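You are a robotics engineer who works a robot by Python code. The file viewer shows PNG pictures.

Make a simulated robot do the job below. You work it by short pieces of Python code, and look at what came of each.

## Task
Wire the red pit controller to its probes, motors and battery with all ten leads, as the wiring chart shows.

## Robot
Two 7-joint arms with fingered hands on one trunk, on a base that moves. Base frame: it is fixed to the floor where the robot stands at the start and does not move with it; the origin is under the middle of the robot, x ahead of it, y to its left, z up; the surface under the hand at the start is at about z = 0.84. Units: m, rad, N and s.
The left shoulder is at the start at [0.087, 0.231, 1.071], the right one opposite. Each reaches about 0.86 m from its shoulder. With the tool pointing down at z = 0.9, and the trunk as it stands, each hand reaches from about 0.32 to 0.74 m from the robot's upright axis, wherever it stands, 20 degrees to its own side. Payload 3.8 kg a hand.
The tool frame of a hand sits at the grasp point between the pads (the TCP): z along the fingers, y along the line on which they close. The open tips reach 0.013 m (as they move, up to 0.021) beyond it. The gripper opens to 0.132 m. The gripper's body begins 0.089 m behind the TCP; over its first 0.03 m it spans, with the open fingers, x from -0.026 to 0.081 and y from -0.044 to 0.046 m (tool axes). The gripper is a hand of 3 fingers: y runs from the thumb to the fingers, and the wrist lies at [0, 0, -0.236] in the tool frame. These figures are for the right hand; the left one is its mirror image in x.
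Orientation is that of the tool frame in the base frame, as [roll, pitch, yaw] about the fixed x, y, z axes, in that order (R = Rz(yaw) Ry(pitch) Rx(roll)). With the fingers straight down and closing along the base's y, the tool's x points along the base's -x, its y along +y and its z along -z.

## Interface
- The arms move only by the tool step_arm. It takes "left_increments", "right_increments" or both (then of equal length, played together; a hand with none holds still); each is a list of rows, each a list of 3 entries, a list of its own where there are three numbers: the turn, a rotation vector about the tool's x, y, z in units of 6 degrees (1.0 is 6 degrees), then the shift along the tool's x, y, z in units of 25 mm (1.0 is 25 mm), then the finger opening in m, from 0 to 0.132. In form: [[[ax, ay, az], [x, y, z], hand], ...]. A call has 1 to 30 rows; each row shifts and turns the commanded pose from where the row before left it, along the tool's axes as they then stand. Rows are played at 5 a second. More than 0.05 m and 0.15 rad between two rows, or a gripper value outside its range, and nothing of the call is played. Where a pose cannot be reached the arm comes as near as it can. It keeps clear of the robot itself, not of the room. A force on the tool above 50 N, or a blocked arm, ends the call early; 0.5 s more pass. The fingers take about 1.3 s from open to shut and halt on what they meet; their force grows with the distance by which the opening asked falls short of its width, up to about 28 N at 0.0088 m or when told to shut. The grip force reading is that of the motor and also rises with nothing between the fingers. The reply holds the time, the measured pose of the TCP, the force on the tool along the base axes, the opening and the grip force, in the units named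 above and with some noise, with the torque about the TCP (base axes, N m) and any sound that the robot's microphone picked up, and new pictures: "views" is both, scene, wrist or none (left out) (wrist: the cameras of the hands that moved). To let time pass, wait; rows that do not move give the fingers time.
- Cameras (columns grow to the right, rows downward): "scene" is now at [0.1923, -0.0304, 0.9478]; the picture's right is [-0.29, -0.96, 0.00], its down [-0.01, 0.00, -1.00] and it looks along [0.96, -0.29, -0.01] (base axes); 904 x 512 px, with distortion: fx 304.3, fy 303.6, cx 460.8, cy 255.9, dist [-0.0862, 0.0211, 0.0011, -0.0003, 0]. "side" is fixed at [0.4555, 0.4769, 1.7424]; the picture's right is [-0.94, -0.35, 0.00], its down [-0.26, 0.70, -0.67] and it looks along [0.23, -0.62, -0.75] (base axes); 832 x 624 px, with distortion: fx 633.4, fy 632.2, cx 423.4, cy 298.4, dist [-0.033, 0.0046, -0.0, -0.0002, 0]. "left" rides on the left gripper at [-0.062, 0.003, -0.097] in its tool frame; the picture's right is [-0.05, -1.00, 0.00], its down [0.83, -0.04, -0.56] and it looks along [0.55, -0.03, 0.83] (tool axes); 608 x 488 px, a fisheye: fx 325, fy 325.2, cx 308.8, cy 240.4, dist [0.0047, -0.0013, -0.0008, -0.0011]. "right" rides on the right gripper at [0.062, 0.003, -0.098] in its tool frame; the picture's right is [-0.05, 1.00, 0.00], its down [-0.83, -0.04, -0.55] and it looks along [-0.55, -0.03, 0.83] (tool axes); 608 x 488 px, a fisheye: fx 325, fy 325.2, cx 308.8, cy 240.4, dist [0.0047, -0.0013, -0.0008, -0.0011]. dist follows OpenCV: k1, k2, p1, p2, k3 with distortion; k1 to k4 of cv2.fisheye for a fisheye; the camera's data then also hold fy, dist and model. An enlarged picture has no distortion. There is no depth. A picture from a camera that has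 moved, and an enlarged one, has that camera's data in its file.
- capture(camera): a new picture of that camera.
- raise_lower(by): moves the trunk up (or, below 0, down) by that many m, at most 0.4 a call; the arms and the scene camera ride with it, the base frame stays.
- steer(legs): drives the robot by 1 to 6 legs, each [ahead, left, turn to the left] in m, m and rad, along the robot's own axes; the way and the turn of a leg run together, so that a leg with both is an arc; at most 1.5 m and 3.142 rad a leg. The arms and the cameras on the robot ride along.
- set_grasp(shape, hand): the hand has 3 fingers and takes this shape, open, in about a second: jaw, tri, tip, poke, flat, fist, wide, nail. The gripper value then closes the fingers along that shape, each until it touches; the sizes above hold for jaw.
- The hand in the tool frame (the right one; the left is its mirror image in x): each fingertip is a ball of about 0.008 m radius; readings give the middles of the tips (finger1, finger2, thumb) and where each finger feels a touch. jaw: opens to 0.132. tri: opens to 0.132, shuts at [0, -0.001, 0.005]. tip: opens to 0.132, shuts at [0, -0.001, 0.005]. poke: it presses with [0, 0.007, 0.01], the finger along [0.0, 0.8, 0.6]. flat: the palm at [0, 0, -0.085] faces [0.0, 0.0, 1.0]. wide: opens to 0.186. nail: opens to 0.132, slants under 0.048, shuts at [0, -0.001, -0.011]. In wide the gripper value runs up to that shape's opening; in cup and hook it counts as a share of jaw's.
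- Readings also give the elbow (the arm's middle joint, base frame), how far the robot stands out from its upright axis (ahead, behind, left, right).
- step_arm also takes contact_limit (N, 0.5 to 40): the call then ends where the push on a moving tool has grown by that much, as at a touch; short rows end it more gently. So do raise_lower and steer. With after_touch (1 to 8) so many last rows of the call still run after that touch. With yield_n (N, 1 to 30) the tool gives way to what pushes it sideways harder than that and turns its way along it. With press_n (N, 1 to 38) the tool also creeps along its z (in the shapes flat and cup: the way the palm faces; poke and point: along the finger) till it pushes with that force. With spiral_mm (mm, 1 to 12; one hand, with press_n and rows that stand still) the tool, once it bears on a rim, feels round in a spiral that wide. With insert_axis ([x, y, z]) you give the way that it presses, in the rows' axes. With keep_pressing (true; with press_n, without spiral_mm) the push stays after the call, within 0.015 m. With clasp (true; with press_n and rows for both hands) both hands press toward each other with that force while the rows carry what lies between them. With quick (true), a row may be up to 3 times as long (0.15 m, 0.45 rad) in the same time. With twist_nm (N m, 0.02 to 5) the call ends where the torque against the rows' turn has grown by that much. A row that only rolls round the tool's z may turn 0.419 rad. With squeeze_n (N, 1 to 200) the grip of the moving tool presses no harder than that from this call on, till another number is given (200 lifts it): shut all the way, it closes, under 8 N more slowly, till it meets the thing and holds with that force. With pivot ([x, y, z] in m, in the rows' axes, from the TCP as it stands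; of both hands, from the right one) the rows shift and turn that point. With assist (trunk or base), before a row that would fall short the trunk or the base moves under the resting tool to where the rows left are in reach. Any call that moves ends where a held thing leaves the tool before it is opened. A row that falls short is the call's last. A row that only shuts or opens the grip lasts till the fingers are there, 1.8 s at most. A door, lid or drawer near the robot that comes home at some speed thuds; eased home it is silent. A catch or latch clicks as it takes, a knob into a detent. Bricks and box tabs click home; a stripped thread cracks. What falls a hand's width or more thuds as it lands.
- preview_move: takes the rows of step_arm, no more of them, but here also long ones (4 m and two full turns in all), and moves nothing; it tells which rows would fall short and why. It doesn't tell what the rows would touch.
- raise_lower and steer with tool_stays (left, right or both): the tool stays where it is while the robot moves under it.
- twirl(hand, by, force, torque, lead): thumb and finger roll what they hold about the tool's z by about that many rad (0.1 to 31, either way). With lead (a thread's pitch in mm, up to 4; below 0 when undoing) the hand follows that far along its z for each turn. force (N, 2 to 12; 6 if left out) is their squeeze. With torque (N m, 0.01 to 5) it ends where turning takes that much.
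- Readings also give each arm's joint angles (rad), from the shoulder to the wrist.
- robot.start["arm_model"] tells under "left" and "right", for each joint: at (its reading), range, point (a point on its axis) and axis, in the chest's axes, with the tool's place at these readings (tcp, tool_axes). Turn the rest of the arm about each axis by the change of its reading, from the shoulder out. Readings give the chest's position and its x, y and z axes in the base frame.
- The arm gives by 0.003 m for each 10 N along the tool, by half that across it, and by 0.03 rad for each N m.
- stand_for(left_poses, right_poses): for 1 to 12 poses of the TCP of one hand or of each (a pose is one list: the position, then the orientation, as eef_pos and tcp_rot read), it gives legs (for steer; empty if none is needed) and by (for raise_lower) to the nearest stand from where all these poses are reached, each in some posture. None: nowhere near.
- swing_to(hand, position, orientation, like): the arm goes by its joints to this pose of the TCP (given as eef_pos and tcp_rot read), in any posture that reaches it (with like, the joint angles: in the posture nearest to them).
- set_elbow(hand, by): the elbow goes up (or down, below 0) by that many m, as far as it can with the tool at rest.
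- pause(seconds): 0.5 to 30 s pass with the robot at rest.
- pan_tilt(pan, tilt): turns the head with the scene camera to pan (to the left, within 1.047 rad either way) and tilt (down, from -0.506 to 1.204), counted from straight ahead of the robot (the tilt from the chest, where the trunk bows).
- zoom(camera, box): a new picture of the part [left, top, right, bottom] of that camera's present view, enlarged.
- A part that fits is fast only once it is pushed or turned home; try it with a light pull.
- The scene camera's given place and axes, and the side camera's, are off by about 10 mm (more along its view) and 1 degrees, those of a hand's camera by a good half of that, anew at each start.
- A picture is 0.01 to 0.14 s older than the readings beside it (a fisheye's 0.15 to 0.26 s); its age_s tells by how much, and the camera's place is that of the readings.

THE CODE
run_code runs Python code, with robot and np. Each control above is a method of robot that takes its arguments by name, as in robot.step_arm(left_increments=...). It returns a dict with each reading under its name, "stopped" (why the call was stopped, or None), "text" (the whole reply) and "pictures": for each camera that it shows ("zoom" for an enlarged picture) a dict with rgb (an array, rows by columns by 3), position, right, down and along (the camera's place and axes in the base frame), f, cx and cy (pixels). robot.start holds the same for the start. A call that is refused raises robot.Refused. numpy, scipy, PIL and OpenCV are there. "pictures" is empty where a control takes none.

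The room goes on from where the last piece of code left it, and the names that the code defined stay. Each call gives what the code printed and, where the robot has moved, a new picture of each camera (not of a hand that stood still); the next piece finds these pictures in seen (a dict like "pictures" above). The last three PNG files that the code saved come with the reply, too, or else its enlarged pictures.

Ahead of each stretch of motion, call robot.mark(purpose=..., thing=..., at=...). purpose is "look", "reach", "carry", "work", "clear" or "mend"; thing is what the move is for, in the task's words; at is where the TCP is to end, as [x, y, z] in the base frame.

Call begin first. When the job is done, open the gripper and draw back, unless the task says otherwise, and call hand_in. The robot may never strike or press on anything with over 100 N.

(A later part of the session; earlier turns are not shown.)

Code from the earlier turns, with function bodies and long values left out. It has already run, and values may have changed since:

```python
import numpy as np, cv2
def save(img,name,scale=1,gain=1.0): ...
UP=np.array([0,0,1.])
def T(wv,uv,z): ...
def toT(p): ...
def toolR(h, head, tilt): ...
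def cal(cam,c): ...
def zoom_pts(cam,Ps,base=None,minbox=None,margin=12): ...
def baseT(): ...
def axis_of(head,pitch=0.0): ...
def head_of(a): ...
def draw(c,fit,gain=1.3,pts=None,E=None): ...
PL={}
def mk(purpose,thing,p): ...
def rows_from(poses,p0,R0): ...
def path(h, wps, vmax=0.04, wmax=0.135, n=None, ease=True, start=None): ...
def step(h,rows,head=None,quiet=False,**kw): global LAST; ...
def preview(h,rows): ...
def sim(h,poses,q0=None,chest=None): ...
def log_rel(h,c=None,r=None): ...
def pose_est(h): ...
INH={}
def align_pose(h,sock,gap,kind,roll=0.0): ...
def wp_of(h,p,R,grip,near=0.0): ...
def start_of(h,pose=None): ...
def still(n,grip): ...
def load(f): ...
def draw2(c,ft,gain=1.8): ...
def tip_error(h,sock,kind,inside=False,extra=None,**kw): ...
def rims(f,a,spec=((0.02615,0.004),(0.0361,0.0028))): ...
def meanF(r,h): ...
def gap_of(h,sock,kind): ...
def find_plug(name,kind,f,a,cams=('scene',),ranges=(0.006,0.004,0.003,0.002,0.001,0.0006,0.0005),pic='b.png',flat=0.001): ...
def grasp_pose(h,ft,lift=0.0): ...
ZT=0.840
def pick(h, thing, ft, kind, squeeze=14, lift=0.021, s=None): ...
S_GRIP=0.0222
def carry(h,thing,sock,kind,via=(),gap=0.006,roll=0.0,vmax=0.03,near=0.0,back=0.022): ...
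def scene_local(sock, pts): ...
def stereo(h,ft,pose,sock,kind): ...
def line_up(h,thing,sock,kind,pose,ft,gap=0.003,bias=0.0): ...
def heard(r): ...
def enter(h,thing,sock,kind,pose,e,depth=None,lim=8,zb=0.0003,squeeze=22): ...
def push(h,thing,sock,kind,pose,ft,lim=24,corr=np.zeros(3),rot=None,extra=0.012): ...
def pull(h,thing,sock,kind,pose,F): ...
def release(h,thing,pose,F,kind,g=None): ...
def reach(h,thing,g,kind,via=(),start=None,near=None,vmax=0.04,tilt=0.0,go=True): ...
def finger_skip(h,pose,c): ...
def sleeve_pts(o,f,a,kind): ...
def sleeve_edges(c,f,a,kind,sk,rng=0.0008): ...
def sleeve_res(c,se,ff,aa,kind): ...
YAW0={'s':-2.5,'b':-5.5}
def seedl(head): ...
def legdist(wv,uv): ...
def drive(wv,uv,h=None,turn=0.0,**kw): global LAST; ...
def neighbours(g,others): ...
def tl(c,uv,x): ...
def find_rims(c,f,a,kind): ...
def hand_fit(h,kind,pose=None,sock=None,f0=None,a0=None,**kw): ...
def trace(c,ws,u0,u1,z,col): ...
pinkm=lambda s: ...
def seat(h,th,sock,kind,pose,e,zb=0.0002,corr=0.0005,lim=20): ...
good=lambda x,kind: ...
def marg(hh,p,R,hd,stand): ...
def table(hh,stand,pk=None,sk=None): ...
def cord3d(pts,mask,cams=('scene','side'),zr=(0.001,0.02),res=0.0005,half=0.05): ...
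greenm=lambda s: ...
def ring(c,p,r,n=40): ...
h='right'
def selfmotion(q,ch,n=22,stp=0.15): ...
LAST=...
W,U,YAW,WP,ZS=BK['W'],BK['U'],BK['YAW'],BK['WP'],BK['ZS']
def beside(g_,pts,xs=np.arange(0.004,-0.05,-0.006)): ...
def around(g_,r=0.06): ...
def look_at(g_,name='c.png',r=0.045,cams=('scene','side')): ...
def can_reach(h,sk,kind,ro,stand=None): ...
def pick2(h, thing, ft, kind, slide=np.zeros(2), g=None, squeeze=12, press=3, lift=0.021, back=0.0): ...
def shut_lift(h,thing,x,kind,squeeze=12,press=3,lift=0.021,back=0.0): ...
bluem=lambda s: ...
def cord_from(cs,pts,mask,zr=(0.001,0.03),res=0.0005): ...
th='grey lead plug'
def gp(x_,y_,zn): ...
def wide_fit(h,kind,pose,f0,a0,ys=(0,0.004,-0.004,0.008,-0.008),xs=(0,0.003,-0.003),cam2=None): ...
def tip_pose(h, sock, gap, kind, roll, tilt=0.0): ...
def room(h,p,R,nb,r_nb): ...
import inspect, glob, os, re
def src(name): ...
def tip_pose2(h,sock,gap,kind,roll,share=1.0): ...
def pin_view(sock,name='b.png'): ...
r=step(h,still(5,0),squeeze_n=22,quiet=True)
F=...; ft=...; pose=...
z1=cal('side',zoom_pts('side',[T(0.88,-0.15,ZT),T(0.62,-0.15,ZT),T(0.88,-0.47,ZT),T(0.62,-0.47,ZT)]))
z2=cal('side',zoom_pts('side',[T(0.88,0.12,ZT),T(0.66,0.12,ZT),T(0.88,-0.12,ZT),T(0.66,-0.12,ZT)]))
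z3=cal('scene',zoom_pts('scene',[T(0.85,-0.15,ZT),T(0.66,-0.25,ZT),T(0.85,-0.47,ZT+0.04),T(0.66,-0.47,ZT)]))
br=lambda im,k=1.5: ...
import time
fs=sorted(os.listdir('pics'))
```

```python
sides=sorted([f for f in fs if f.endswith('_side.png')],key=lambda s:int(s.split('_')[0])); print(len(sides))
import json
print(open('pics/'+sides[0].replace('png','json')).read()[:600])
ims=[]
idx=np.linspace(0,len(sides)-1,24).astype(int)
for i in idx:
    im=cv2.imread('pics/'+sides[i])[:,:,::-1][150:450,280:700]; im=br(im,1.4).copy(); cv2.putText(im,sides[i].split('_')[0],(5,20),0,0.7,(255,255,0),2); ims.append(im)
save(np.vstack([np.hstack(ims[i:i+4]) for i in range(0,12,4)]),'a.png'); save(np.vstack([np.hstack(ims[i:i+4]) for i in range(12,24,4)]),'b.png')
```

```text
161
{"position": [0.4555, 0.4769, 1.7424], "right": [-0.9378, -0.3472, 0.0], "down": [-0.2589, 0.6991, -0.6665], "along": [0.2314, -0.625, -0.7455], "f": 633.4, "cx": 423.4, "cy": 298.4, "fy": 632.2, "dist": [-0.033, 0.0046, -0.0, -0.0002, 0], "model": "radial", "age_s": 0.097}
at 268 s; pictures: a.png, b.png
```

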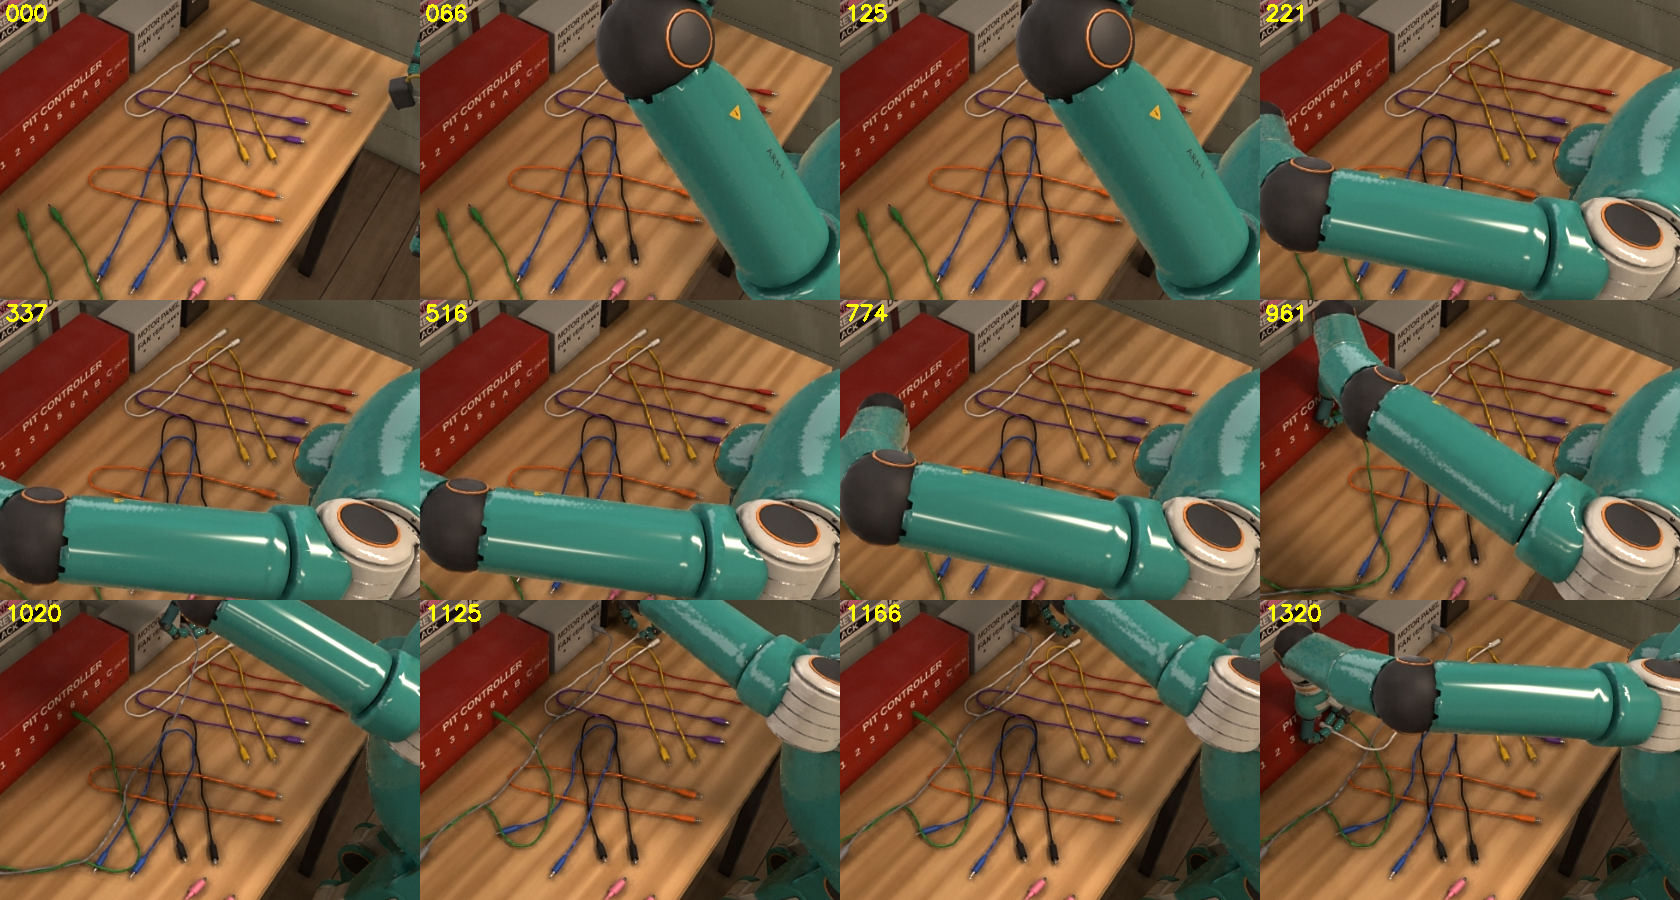

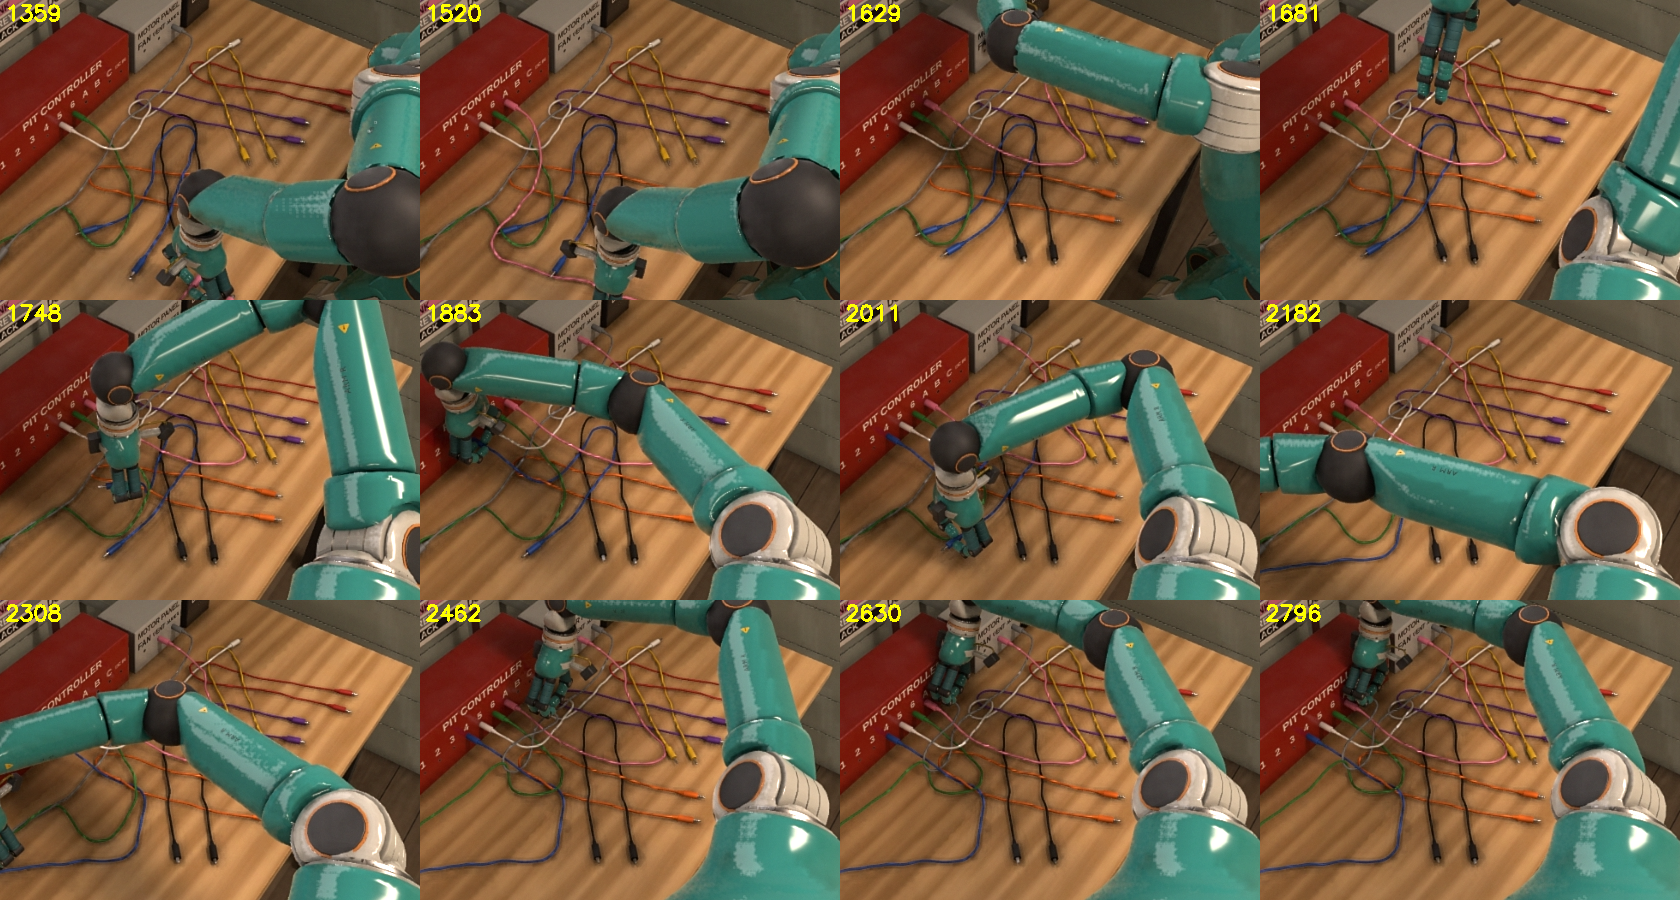

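```python
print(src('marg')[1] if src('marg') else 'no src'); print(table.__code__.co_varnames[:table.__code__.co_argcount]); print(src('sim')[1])
for k,v in PL.items(): print(k,np.round(toT(v['f']),3),np.round(head_of(v['a']),0))
gO2=find_plug('O2','s',T(0.514,-0.103,ZT+0.0055),axis_of(196),cams=('scene','side'),pic='a.png')
gO1=find_plug('O1','s',T(0.49,-0.057,ZT+0.0055),axis_of(198),cams=('scene','side'),pic='b.png')
```

```text
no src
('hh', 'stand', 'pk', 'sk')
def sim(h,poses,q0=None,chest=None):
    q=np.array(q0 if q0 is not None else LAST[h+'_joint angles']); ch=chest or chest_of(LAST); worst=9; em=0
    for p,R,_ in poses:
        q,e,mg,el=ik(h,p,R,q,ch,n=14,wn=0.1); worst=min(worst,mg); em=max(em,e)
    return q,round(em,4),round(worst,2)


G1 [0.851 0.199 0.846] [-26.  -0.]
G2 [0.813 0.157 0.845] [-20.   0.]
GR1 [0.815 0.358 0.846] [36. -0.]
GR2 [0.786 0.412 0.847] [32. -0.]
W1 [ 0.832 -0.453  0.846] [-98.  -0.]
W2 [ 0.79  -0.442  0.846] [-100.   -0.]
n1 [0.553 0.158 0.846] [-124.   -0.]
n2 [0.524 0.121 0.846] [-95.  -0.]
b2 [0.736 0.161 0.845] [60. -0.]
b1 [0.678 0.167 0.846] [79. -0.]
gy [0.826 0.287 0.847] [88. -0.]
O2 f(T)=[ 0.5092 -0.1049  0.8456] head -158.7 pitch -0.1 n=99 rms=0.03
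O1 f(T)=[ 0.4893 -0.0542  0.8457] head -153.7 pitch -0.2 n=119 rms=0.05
at 268 s; pictures: a.png, b.png
```

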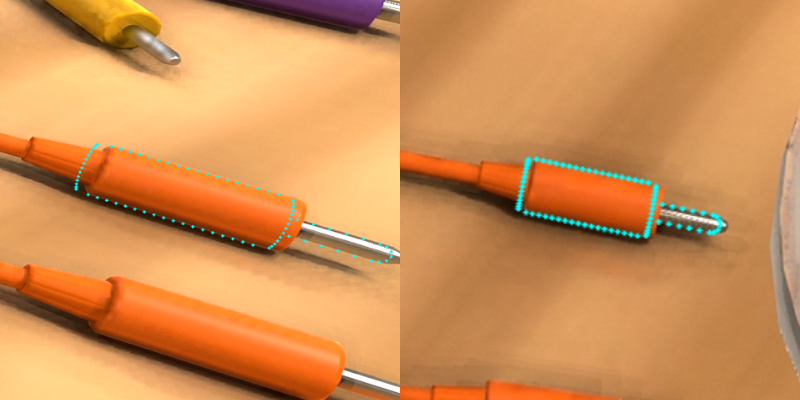

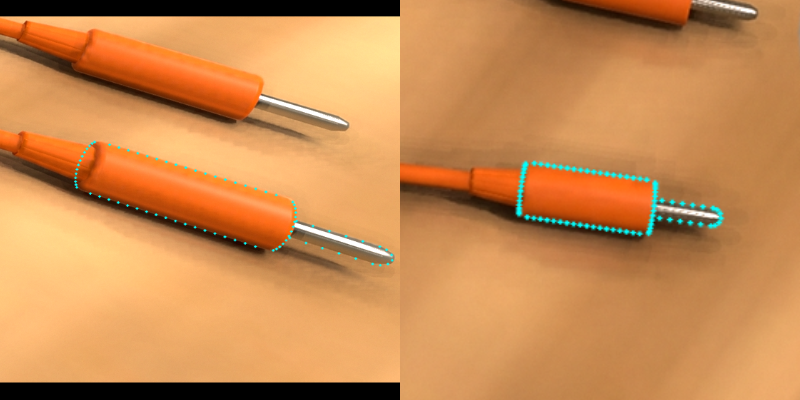

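```python
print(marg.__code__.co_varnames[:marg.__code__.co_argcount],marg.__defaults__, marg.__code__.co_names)
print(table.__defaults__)
import dis
def pick_marg(h,f,hd,stand,kind='s',lift=0.0):
    a0=axis_of(hd); p=np.array(f)-a0*S_GRIP; p[2]=ZT-0.003+lift; hh=hd+YAW0[kind]*(1 if h=='left' else -1)
    m=marg(h,p,toolR(h,hh,0),hh,stand); return None if m is None else round(m[0],2)
def sock_marg(h,s,kind,ro,stand):
    m=can_reach(h,s,kind,ro,stand); return None if m is None else m[0]
t0=time.time()
for stand in [tuple(baseT()),(0.25,0.34,13),(0.235,0.36,10),(0.235,0.36,5),(0.22,0.38,10),(0.22,0.36,10),(0.22,0.33,10),(0.235,0.36,15),(0.235,0.33,15)]:
    print(np.round(stand,3),round(legdist(stand[0],stand[1]),3),'O2',pick_marg('right',gO2['f'],201.3,stand),'O1',pick_marg('right',gO1['f'],206,stand),'3',sock_marg('right','3','s',-12.5,stand),'WINGS',sock_marg('right','WINGS','s',10,stand))
print(time.time()-t0)
```

```text
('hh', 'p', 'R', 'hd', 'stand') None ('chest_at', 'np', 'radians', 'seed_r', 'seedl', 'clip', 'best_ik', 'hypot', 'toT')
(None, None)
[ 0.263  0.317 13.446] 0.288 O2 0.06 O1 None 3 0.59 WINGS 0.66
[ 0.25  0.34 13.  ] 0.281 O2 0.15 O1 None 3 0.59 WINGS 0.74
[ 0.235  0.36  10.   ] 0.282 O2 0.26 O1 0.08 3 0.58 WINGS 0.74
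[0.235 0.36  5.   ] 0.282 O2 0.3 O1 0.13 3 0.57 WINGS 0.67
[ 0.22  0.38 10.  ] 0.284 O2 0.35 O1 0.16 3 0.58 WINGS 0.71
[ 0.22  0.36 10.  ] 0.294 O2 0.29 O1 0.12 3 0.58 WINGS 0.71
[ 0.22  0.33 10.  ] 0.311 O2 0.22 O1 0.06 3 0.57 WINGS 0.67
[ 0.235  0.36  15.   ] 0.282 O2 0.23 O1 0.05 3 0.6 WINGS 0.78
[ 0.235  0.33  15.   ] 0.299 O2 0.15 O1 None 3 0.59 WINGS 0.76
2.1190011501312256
at 268 s; pictures: none, as the robot has not moved
```

```python
K1f,K2f=T(0.53,0.075,0.8465),T(0.575,0.11,0.8465)
for stand in [(0.22,0.38,5),(0.22,0.38,0),(0.2,0.38,5),(0.2,0.40,5),(0.18,0.38,5),(0.18,0.42,5),(0.2,0.36,0),(0.2,0.33,0),(0.18,0.33,0),(0.2,0.38,-5)]:
    print(np.round(stand,3),round(legdist(stand[0],stand[1]),3),'O2',pick_marg('right',gO2['f'],201.3,stand),'O1',pick_marg('right',gO1['f'],206,stand),'3',sock_marg('right','3','s',-12.5,stand),'WINGS',sock_marg('right','WINGS','s',10,stand),'K1',pick_marg('right',K1f,131,stand,'b'))
a0=axis_of(206); p=gO1['f']-a0*S_GRIP; p[2]=ZT-0.003; print(marg('right',p,toolR('right',208.5,0),208.5,(0.22,0.38,5)))
print([ (j['range']) for j in robot.start['arm_model']['right']['joints']] if isinstance(robot.start['arm_model']['right'],dict) and 'joints' in robot.start['arm_model']['right'] else robot.start['arm_model']['right'])
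```

```text
[0.22 0.38 5.  ] 0.284 O2 0.39 O1 0.21 3 0.56 WINGS 0.5 K1 0.14
[0.22 0.38 0.  ] 0.284 O2 0.44 O1 0.26 3 None WINGS None K1 0.19
[0.2  0.38 5.  ] 0.301 O2 0.44 O1 0.27 3 None WINGS None K1 0.2
[0.2 0.4 5. ] 0.293 O2 0.5 O1 0.31 3 None WINGS None K1 0.23
[0.18 0.38 5.  ] 0.319 O2 0.5 O1 0.33 3 None WINGS None K1 0.27
[0.18 0.42 5.  ] 0.304 O2 0.57 O1 0.41 3 None WINGS None K1 0.32
[0.2  0.36 0.  ] 0.311 O2 0.45 O1 0.28 3 None WINGS None K1 0.24
[0.2  0.33 0.  ] 0.327 O2 0.38 O1 0.22 3 None WINGS None K1 0.22
[0.18 0.33 0.  ] 0.344 O2 0.44 O1 0.28 3 None WINGS None K1 0.29
[ 0.2   0.38 -5.  ] 0.301 O2 0.55 O1 0.37 3 None WINGS None K1 0.32
(np.float64(0.20787295060403066), np.float64(0.5136972016667525), array([ 0.3783,  2.1341, -0.8272,  2.3054, -1.5495,  0.6992, -1.4157]))
{'at': [1.2226, 2.56005, -0.39113, 1.88583, -0.67405, 1.75894, 1.78076], 'range': [[-1.15192, 2.96706], [-0.40143, 2.56563], [-2.56563, 2.56563], [0.03491, 2.51327], [-2.86234, 2.86234], [-2.00713, 2.00713], [-3.00197, 3.00197]], 'point': [[0.02, -0.1739, 0.0], [0.0392, -0.2389, 0.0128], [-0.0186, -0.3041, 0.0549], [-0.136, -0.4561, 0.177], [-0.0762, -0.4556, 0.2568], [0.0752, -0.4143, 0.3846], [0.102, -0.4143, 0.3365]], 'axis': [[0.0, -0.9553, 0.2955], [-0.3413, -0.2778, -0.898], [-0.5977, -0.6732, 0.4354], [-0.5405, 0.7395, 0.4013], [0.7481, 0.2043, 0.6313], [-0.1821, 0.9781, -0.1007], [0.4869, 0.0007, -0.8735]], 'slides': [False, False, False, False, False, False, False], 'tcp': [0.1903, -0.4141, 0.1781], 'tool_axes': [[-0.8735, 0.0004, -0.4869], [0.0, 1.0, 0.0008], [0.4869, 0.0007, -0.8735]]}
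at 268 s; pictures: none, as the robot has not moved
```

```python
st,up=release(h,th,pose,F,'b',g=0.017)
th='orange lead plug'
tgt=T(0.70,-0.16,0.97); mk('reach',th,tgt)
rows,ps,he=path(h,[up,(T(0.85,-0.10,0.935),15,0,0.019,st[4]*0.5),(tgt,110,0,0.019)],start=st)
pv=preview(h,rows); print(len(rows),pv.split('\n')[0][:300],sim(h,ps)[1:])
if pv.startswith('every'):
    r=step(h,rows,head=he); print(heard(r))
    if not r['stopped']:
        mk('reach',th,T(0.53,-0.097,0.85)); drive(0.215,0.375,h,turn=9)
```

```text
released, width 0.016 [] [None, [-0.012, 0.0335, -0.0079], None]
16 every row is in reach (np.float64(0.0), np.float64(0.4))
t=272.7 right T=[ 0.6992 -0.1593  0.9704] head 110.1 tilt 0.0 roll [-0.  0.  0.] F(w,u,z)=[-0.  -0.3  0.5] width 0.0191 gf 0.1 q=[ 0.97  2.18 -1.07  1.83 -1.11  1.19 -0.16] stop=None
   > right joints allow a turn about the tool's z of: [3.665, -2.793]
   > stops so far: 1
[]
base [0.217 0.374 9.091] None []
t=274.2 right T=[ 0.6125 -0.135   0.9703] head 105.4 tilt 0.1 roll [-0.3  0.   0. ] F(w,u,z)=[-0.4 -0.3  0.3] width 0.0191 gf 0.1 q=[ 0.97  2.18 -1.07  1.83 -1.11  1.19 -0.16] stop=None
   > stops so far: 1
at 274 s; pictures: scene, right, left, side
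```

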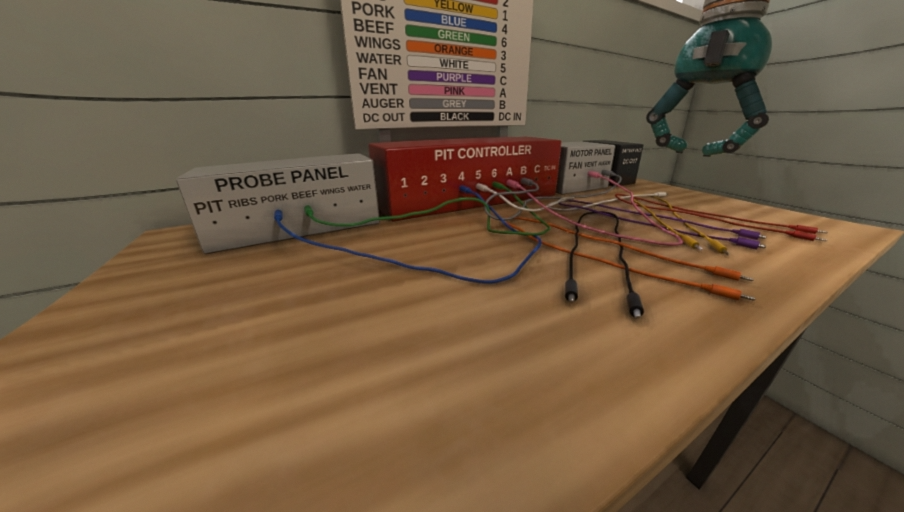

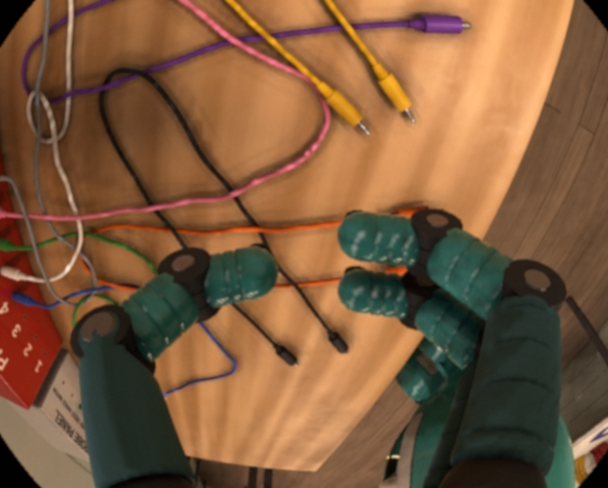

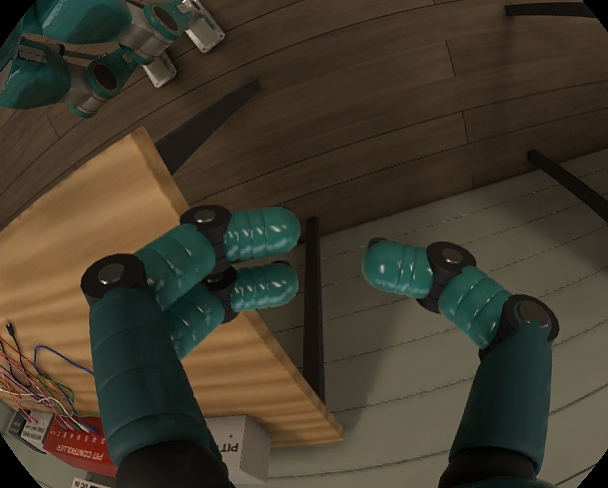

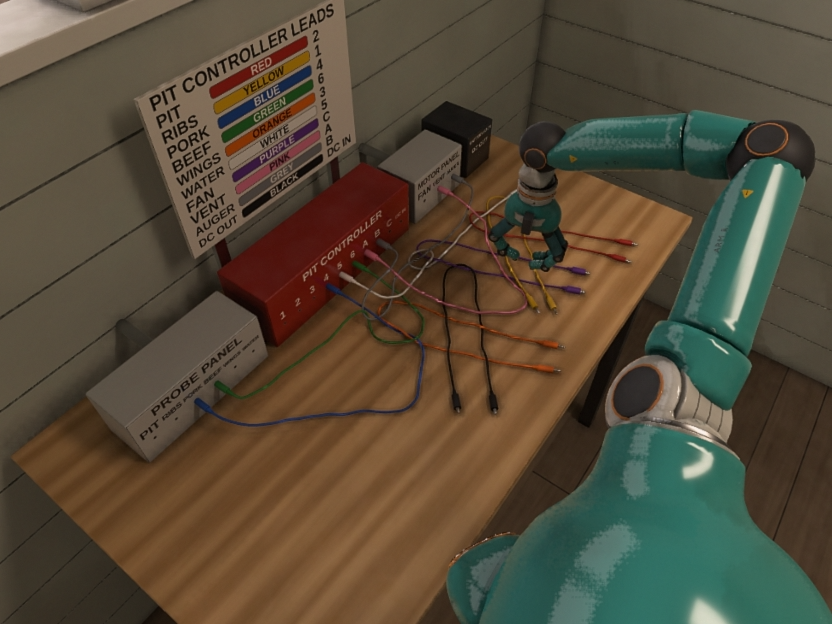

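```python
gO1=find_plug('O1','s',gO1['f'],gO1['a'],cams=('side','scene'),pic='b.png')
ft=reach(h,th,gO1,'s',via=[(T(0.535,-0.07,0.915),185,0,0.019)],near=200,o=0.019)
```

```text
O1 f(T)=[ 0.4892 -0.0544  0.8455] head -153.7 pitch -0.1 n=124 rms=0.05
16 every row is in reach | sim (np.float64(0.0), np.float64(0.14))
t=277.8 right T=[ 0.5108 -0.0465  0.8503] head 209.0 tilt -0.0 roll [-0.1 -0.  -0. ] F(w,u,z)=[-0.2 -0.3  0.2] width 0.0191 gf 0.1 q=[ 0.92  2.19 -1.37  2.36 -1.58  0.77 -1.44] stop=None
   > right joints allow a turn about the tool's z of: [4.363, -1.571]
   > stops so far: 1
in hand f [-20.1  -1.9   5.2] yaw -3.5 pitch -1.9 tip [-33.9  -2.8   5.6] n 61 rms 0.04 sleeve 10 rims [(26.15, -0.511), (36.1, -0.047)]
f(T)=[ 0.4921 -0.0538  0.8447] head -154.5 pitch -1.9 n=61 rms=0.04
at 278 s; pictures: scene, right, side, b.png, a.png
```

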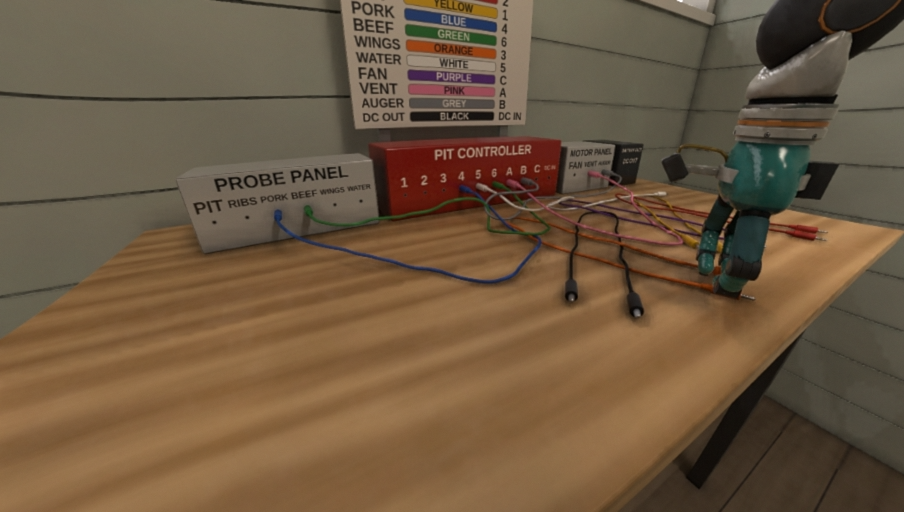

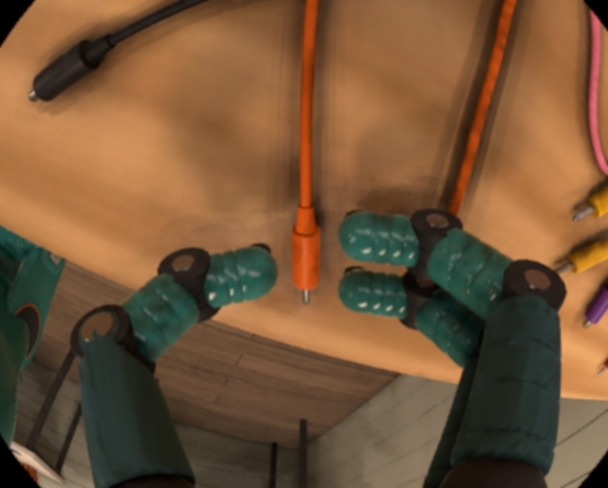

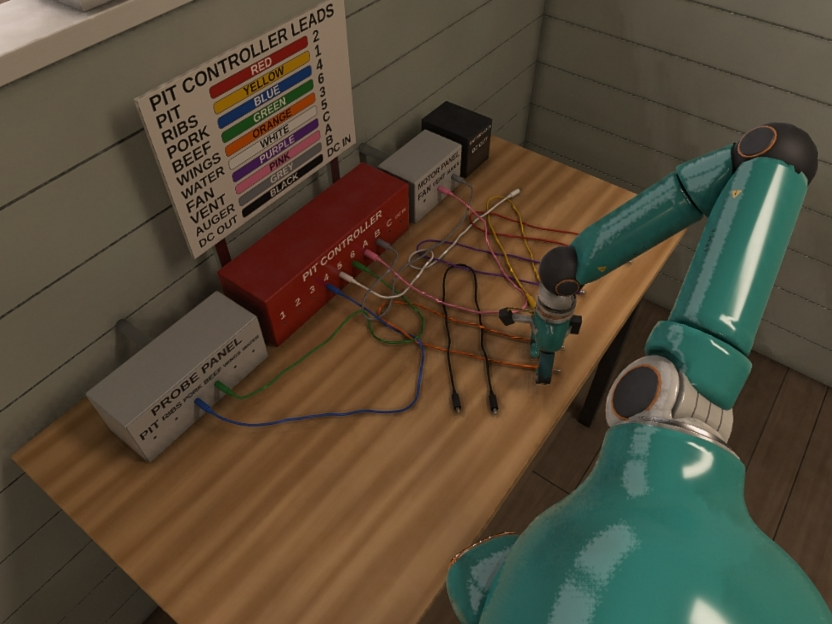

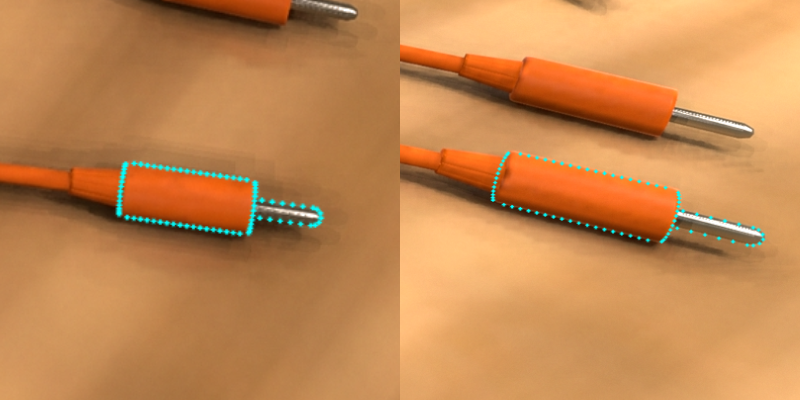

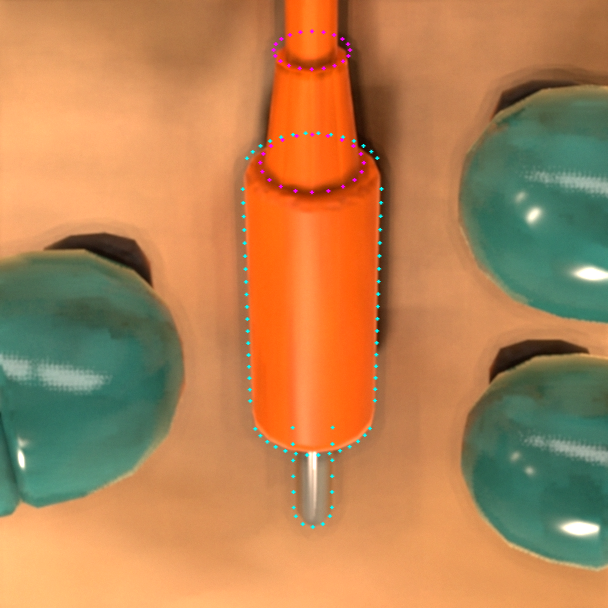

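```python
x=pick2(h,th,ft,'s'); print(x['ok'])
```

```text
down T [ 0.5131 -0.0452  0.8379] F [-0.3  0.5  1.9] [[0.0118, 0.0173, -0.0027], [-0.012, 0.0167, -0.0026], [0.0001, -0.0184, -0.0031]] None
in hand f [-23.   -2.9 -10.7] yaw -3.3 pitch -0.9 tip [-36.9  -3.7 -10.5] n 59 rms 0.05 sleeve 10 rims [(26.05, -0.509), (36.2, -0.049)]
shut: width 0.006 gf 12.2 [[0.0102, 0.0034, -0.0088], [-0.0108, 0.0053, -0.0088], [-0.0006, -0.0058, -0.011]]
lifted: width 0.0053 gf 12.2 F [ 0.5  0.3 -0.8]
in hand f [-25.7  -2.7  -9.1] yaw -5.3 pitch 0.9 n 28 rms 0.09
False
at 281 s; pictures: scene, right, side, a.png
```

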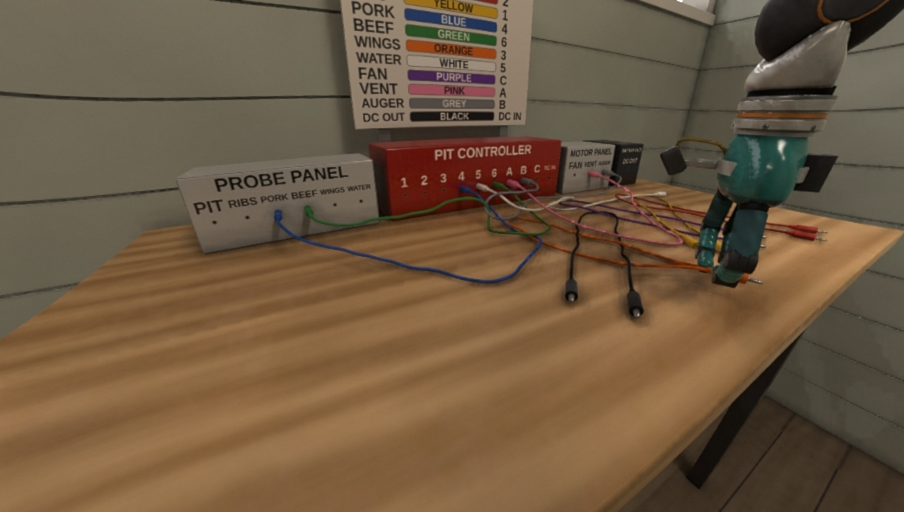

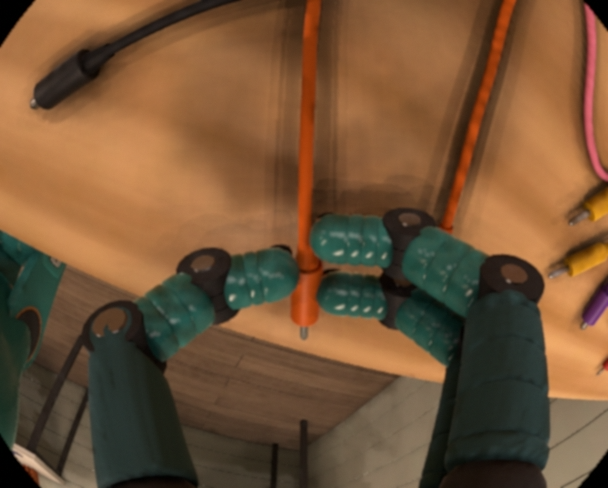

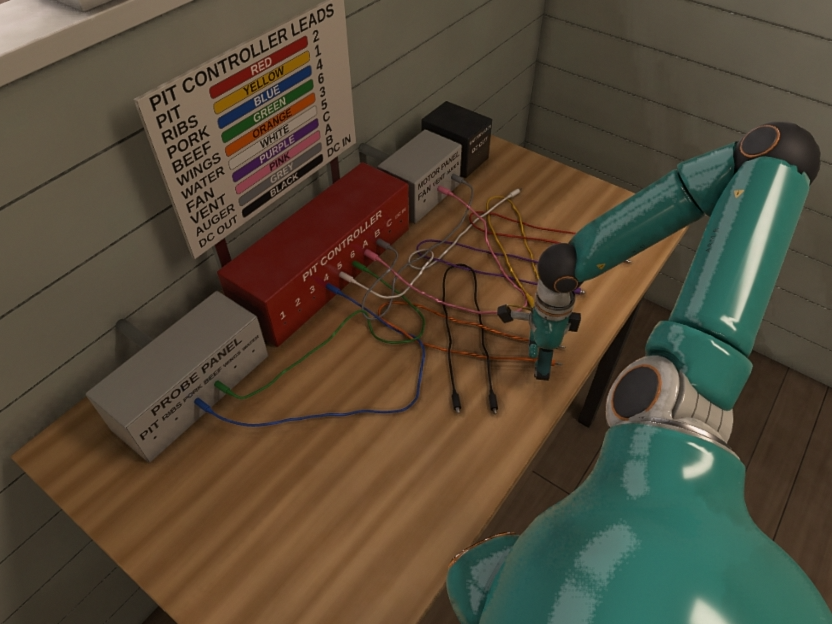

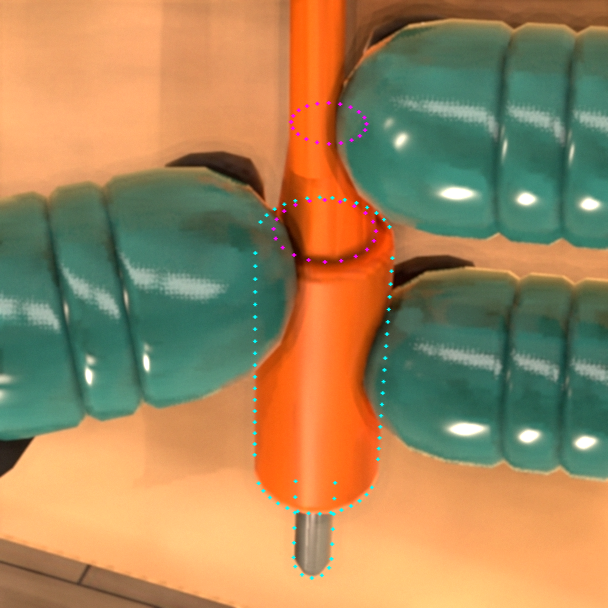

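```python
pose=pose_est(h)
c2=cal('scene',zoom_pts('scene',[x['f']+x['a']*0.02+UP*0.01,x['f']-x['a']*0.05-UP*0.01]))
save(draw(c2,x,1.6),'b.png'); save(br(x['cs'][0]['rgb'],1.2),'a.png'); print(np.round(x['ft']*1e3,1),LAST[h+'_touch'],LAST[h+'_fingertips'])
```

```text
[-25.7  -2.7  -9.1] [[0.0095, 0.0026, -0.0097], [-0.0116, 0.0034, -0.01], [-0.0011, -0.0056, -0.0118]] [[0.012, 0.0092, -0.0114], [-0.012, 0.0099, -0.0114], [0.0, -0.0119, -0.0132]]
at 281 s; pictures: b.png, a.png
```

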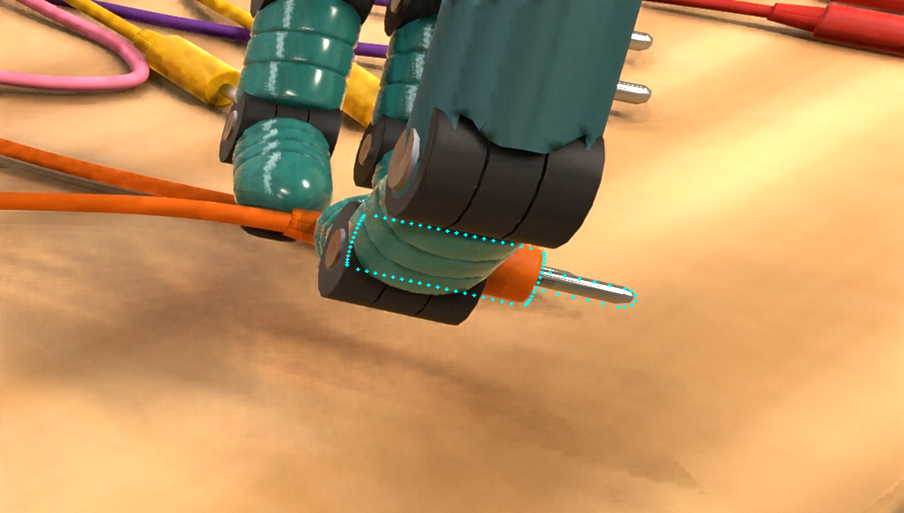

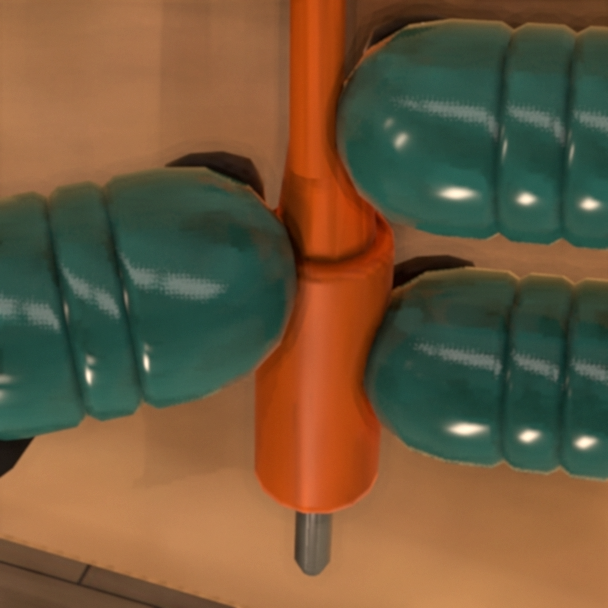

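```python
p_,R_=align_pose(h,'WINGS',0.006,'s',10); e_=wp_of(h,p_,R_,0.0); print(toT(p_),e_[1:])
via=[(T(0.525,-0.035,0.93),195,0,0.0),(T(0.545,0.09,0.975),150,0,0.0),(T(0.60,0.225,0.965),100,0,0.0,e_[4]*0.2),(T(0.74,0.30,0.925),40,0,0.0,e_[4]*0.6)]
st=start_of(h); pre=(p_-W*0.022+UP*0.003,)+e_[1:]
rows,ps,he=path(h,via+[pre,e_],vmax=0.03,start=st); print(len(rows),sim(h,ps)[1:]); print(preview(h,rows_from(ps[1::2]+([ps[-1]] if len(ps)%2 else []),*st[:2]))[:600])
```

```text
[0.8637 0.2854 0.8764] (np.float64(5.342920295194586), np.float64(0.0018371851740294493), 0.0, array([-0.1745,  0.    ,  0.    ]))
30 (np.float64(0.0), np.float64(0.03))
every row is in reach
right fingertips at the last pose, as now bent (base frame): [[0.899, 0.035, 0.89], [0.923, 0.032, 0.89], [0.907, 0.012, 0.888]]
at 281 s; pictures: scene, side
```

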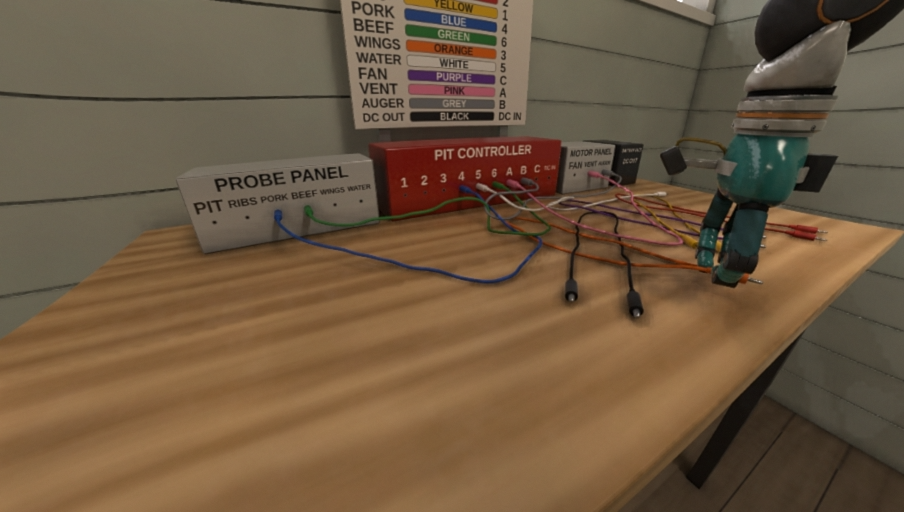

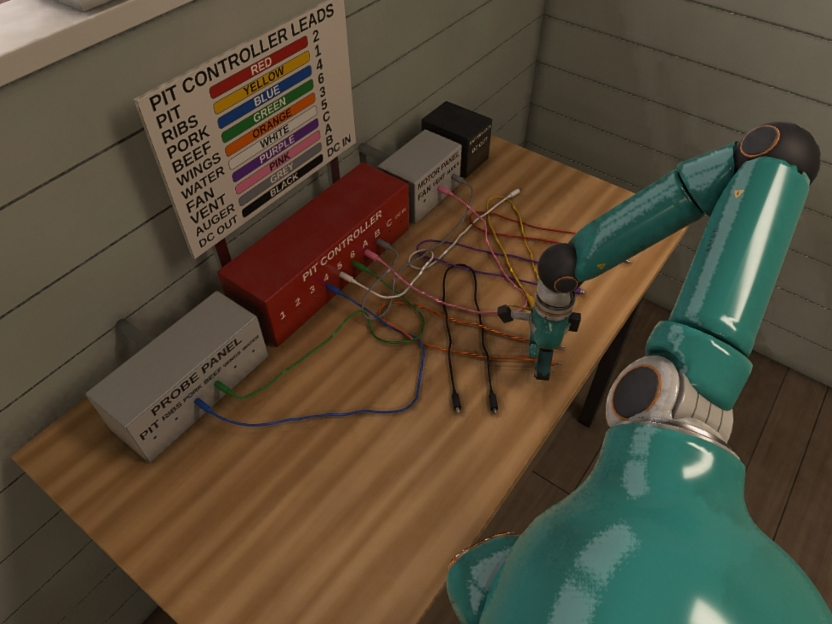

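```python
via=[(T(0.535,-0.035,0.93),195,0,0.0),(T(0.565,0.09,0.985),150,0,0.0),(T(0.615,0.23,0.975),100,0,0.0,e_[4]*0.2),(T(0.75,0.30,0.925),40,0,0.0,e_[4]*0.6)]
rows,ps,he=path(h,via,vmax=0.03,start=st); print(len(rows),sim(h,ps)[1:]); pv=preview(h,rows); print(pv[:100])
if pv.startswith('every'):
    mk('carry',th+' to WINGS',p_); r=step(h,rows+still(1,0),head=he,squeeze_n=14); log_rel(h)
    x=hand_fit(h,'s',f0=INH[h][0],a0=INH[h][1]); save(draw2(x['cs'][0],x),'a.png')
```

```text
24 (np.float64(0.0), np.float64(0.1))
every row is in reach
right fingertips at the last pose, as now bent (base frame): [[0.791, 0.075, 0
t=286.7 right T=[0.7508 0.2991 0.9263] head 39.8 tilt 0.4 roll [-6.2  0.   0. ] F(w,u,z)=[-0.  -1.3  0.1] width 0.0037 gf 13.7 q=[ 1.48  0.92 -0.99  1.57 -1.59  1.65  1.98] stop=None
   > right_touch: [[0.0094, 0.0035, -0.0071], [-0.0112, 0.004, -0.0104], [-0.0008, -0.0054, -0.0087]]
   > right joints allow a turn about the tool's z of: [1.047, -4.887]
   > stops so far: 1
in hand f [-25.6  -2.3 -10. ] yaw -4.6 pitch 5.7 n 32 rms 0.04
at 287 s; pictures: scene, right, side, a.png
```

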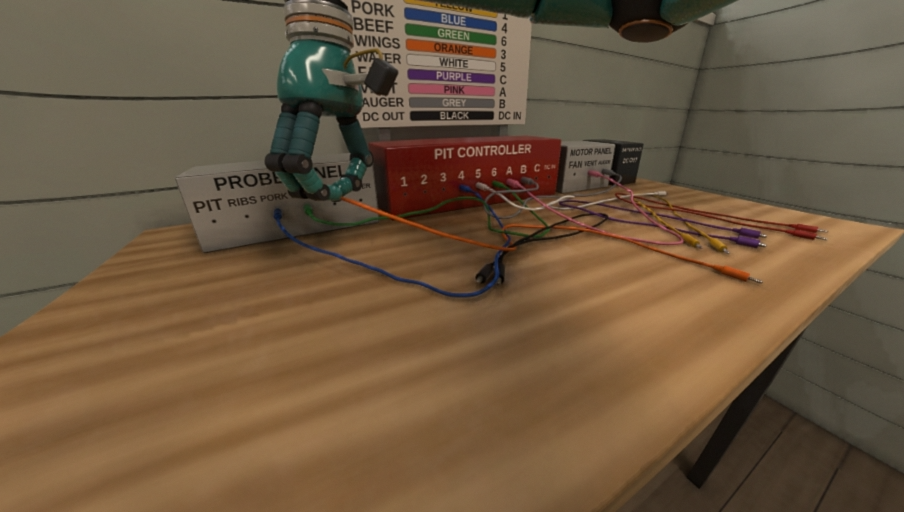

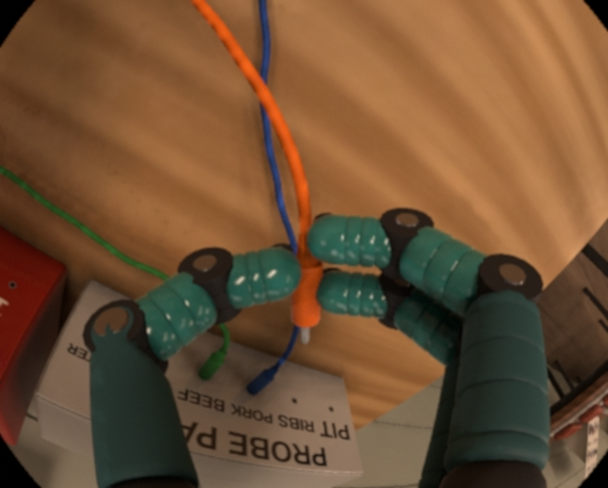

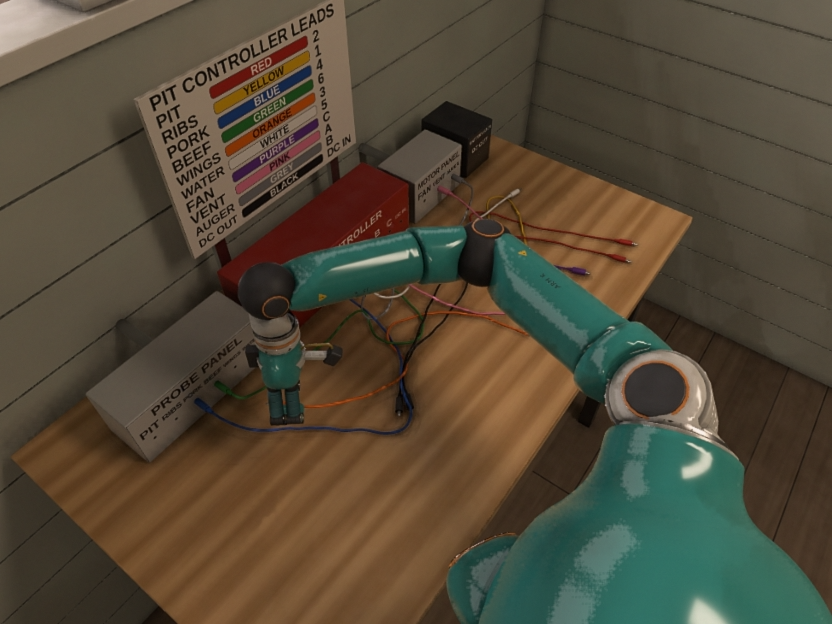

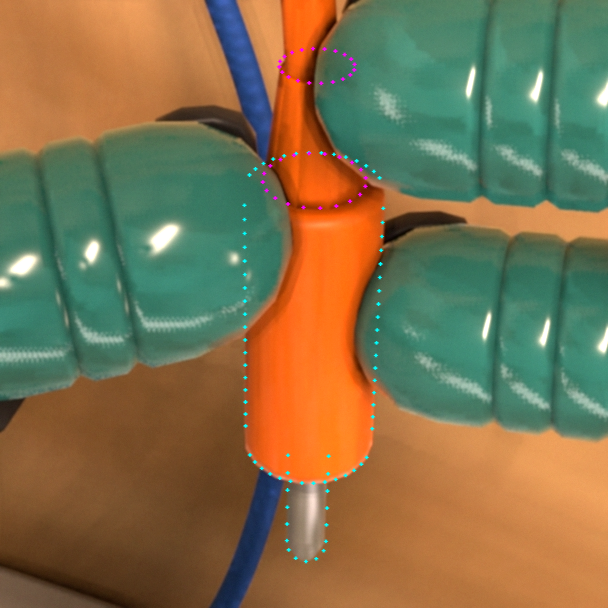

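```python
INH[h]=(x['ft'],x['at'])
z1=cal('side',zoom_pts('side',[T(0.78,0.0,ZT),T(0.58,0.0,ZT),T(0.78,0.2,ZT),T(0.58,0.2,ZT)]))
z3=cal('scene',zoom_pts('scene',[T(0.75,0.2,ZT),T(0.6,0.2,ZT),T(0.75,-0.05,ZT+0.04),T(0.62,-0.05,ZT)]))
save(cv2.resize(br(z1['rgb'],1.7),None,fx=1.4,fy=1.4),'a.png'); save(cv2.resize(br(z3['rgb'],1.7),None,fx=1.5,fy=1.5),'b.png')
```

```text
at 287 s; pictures: a.png, b.png
```

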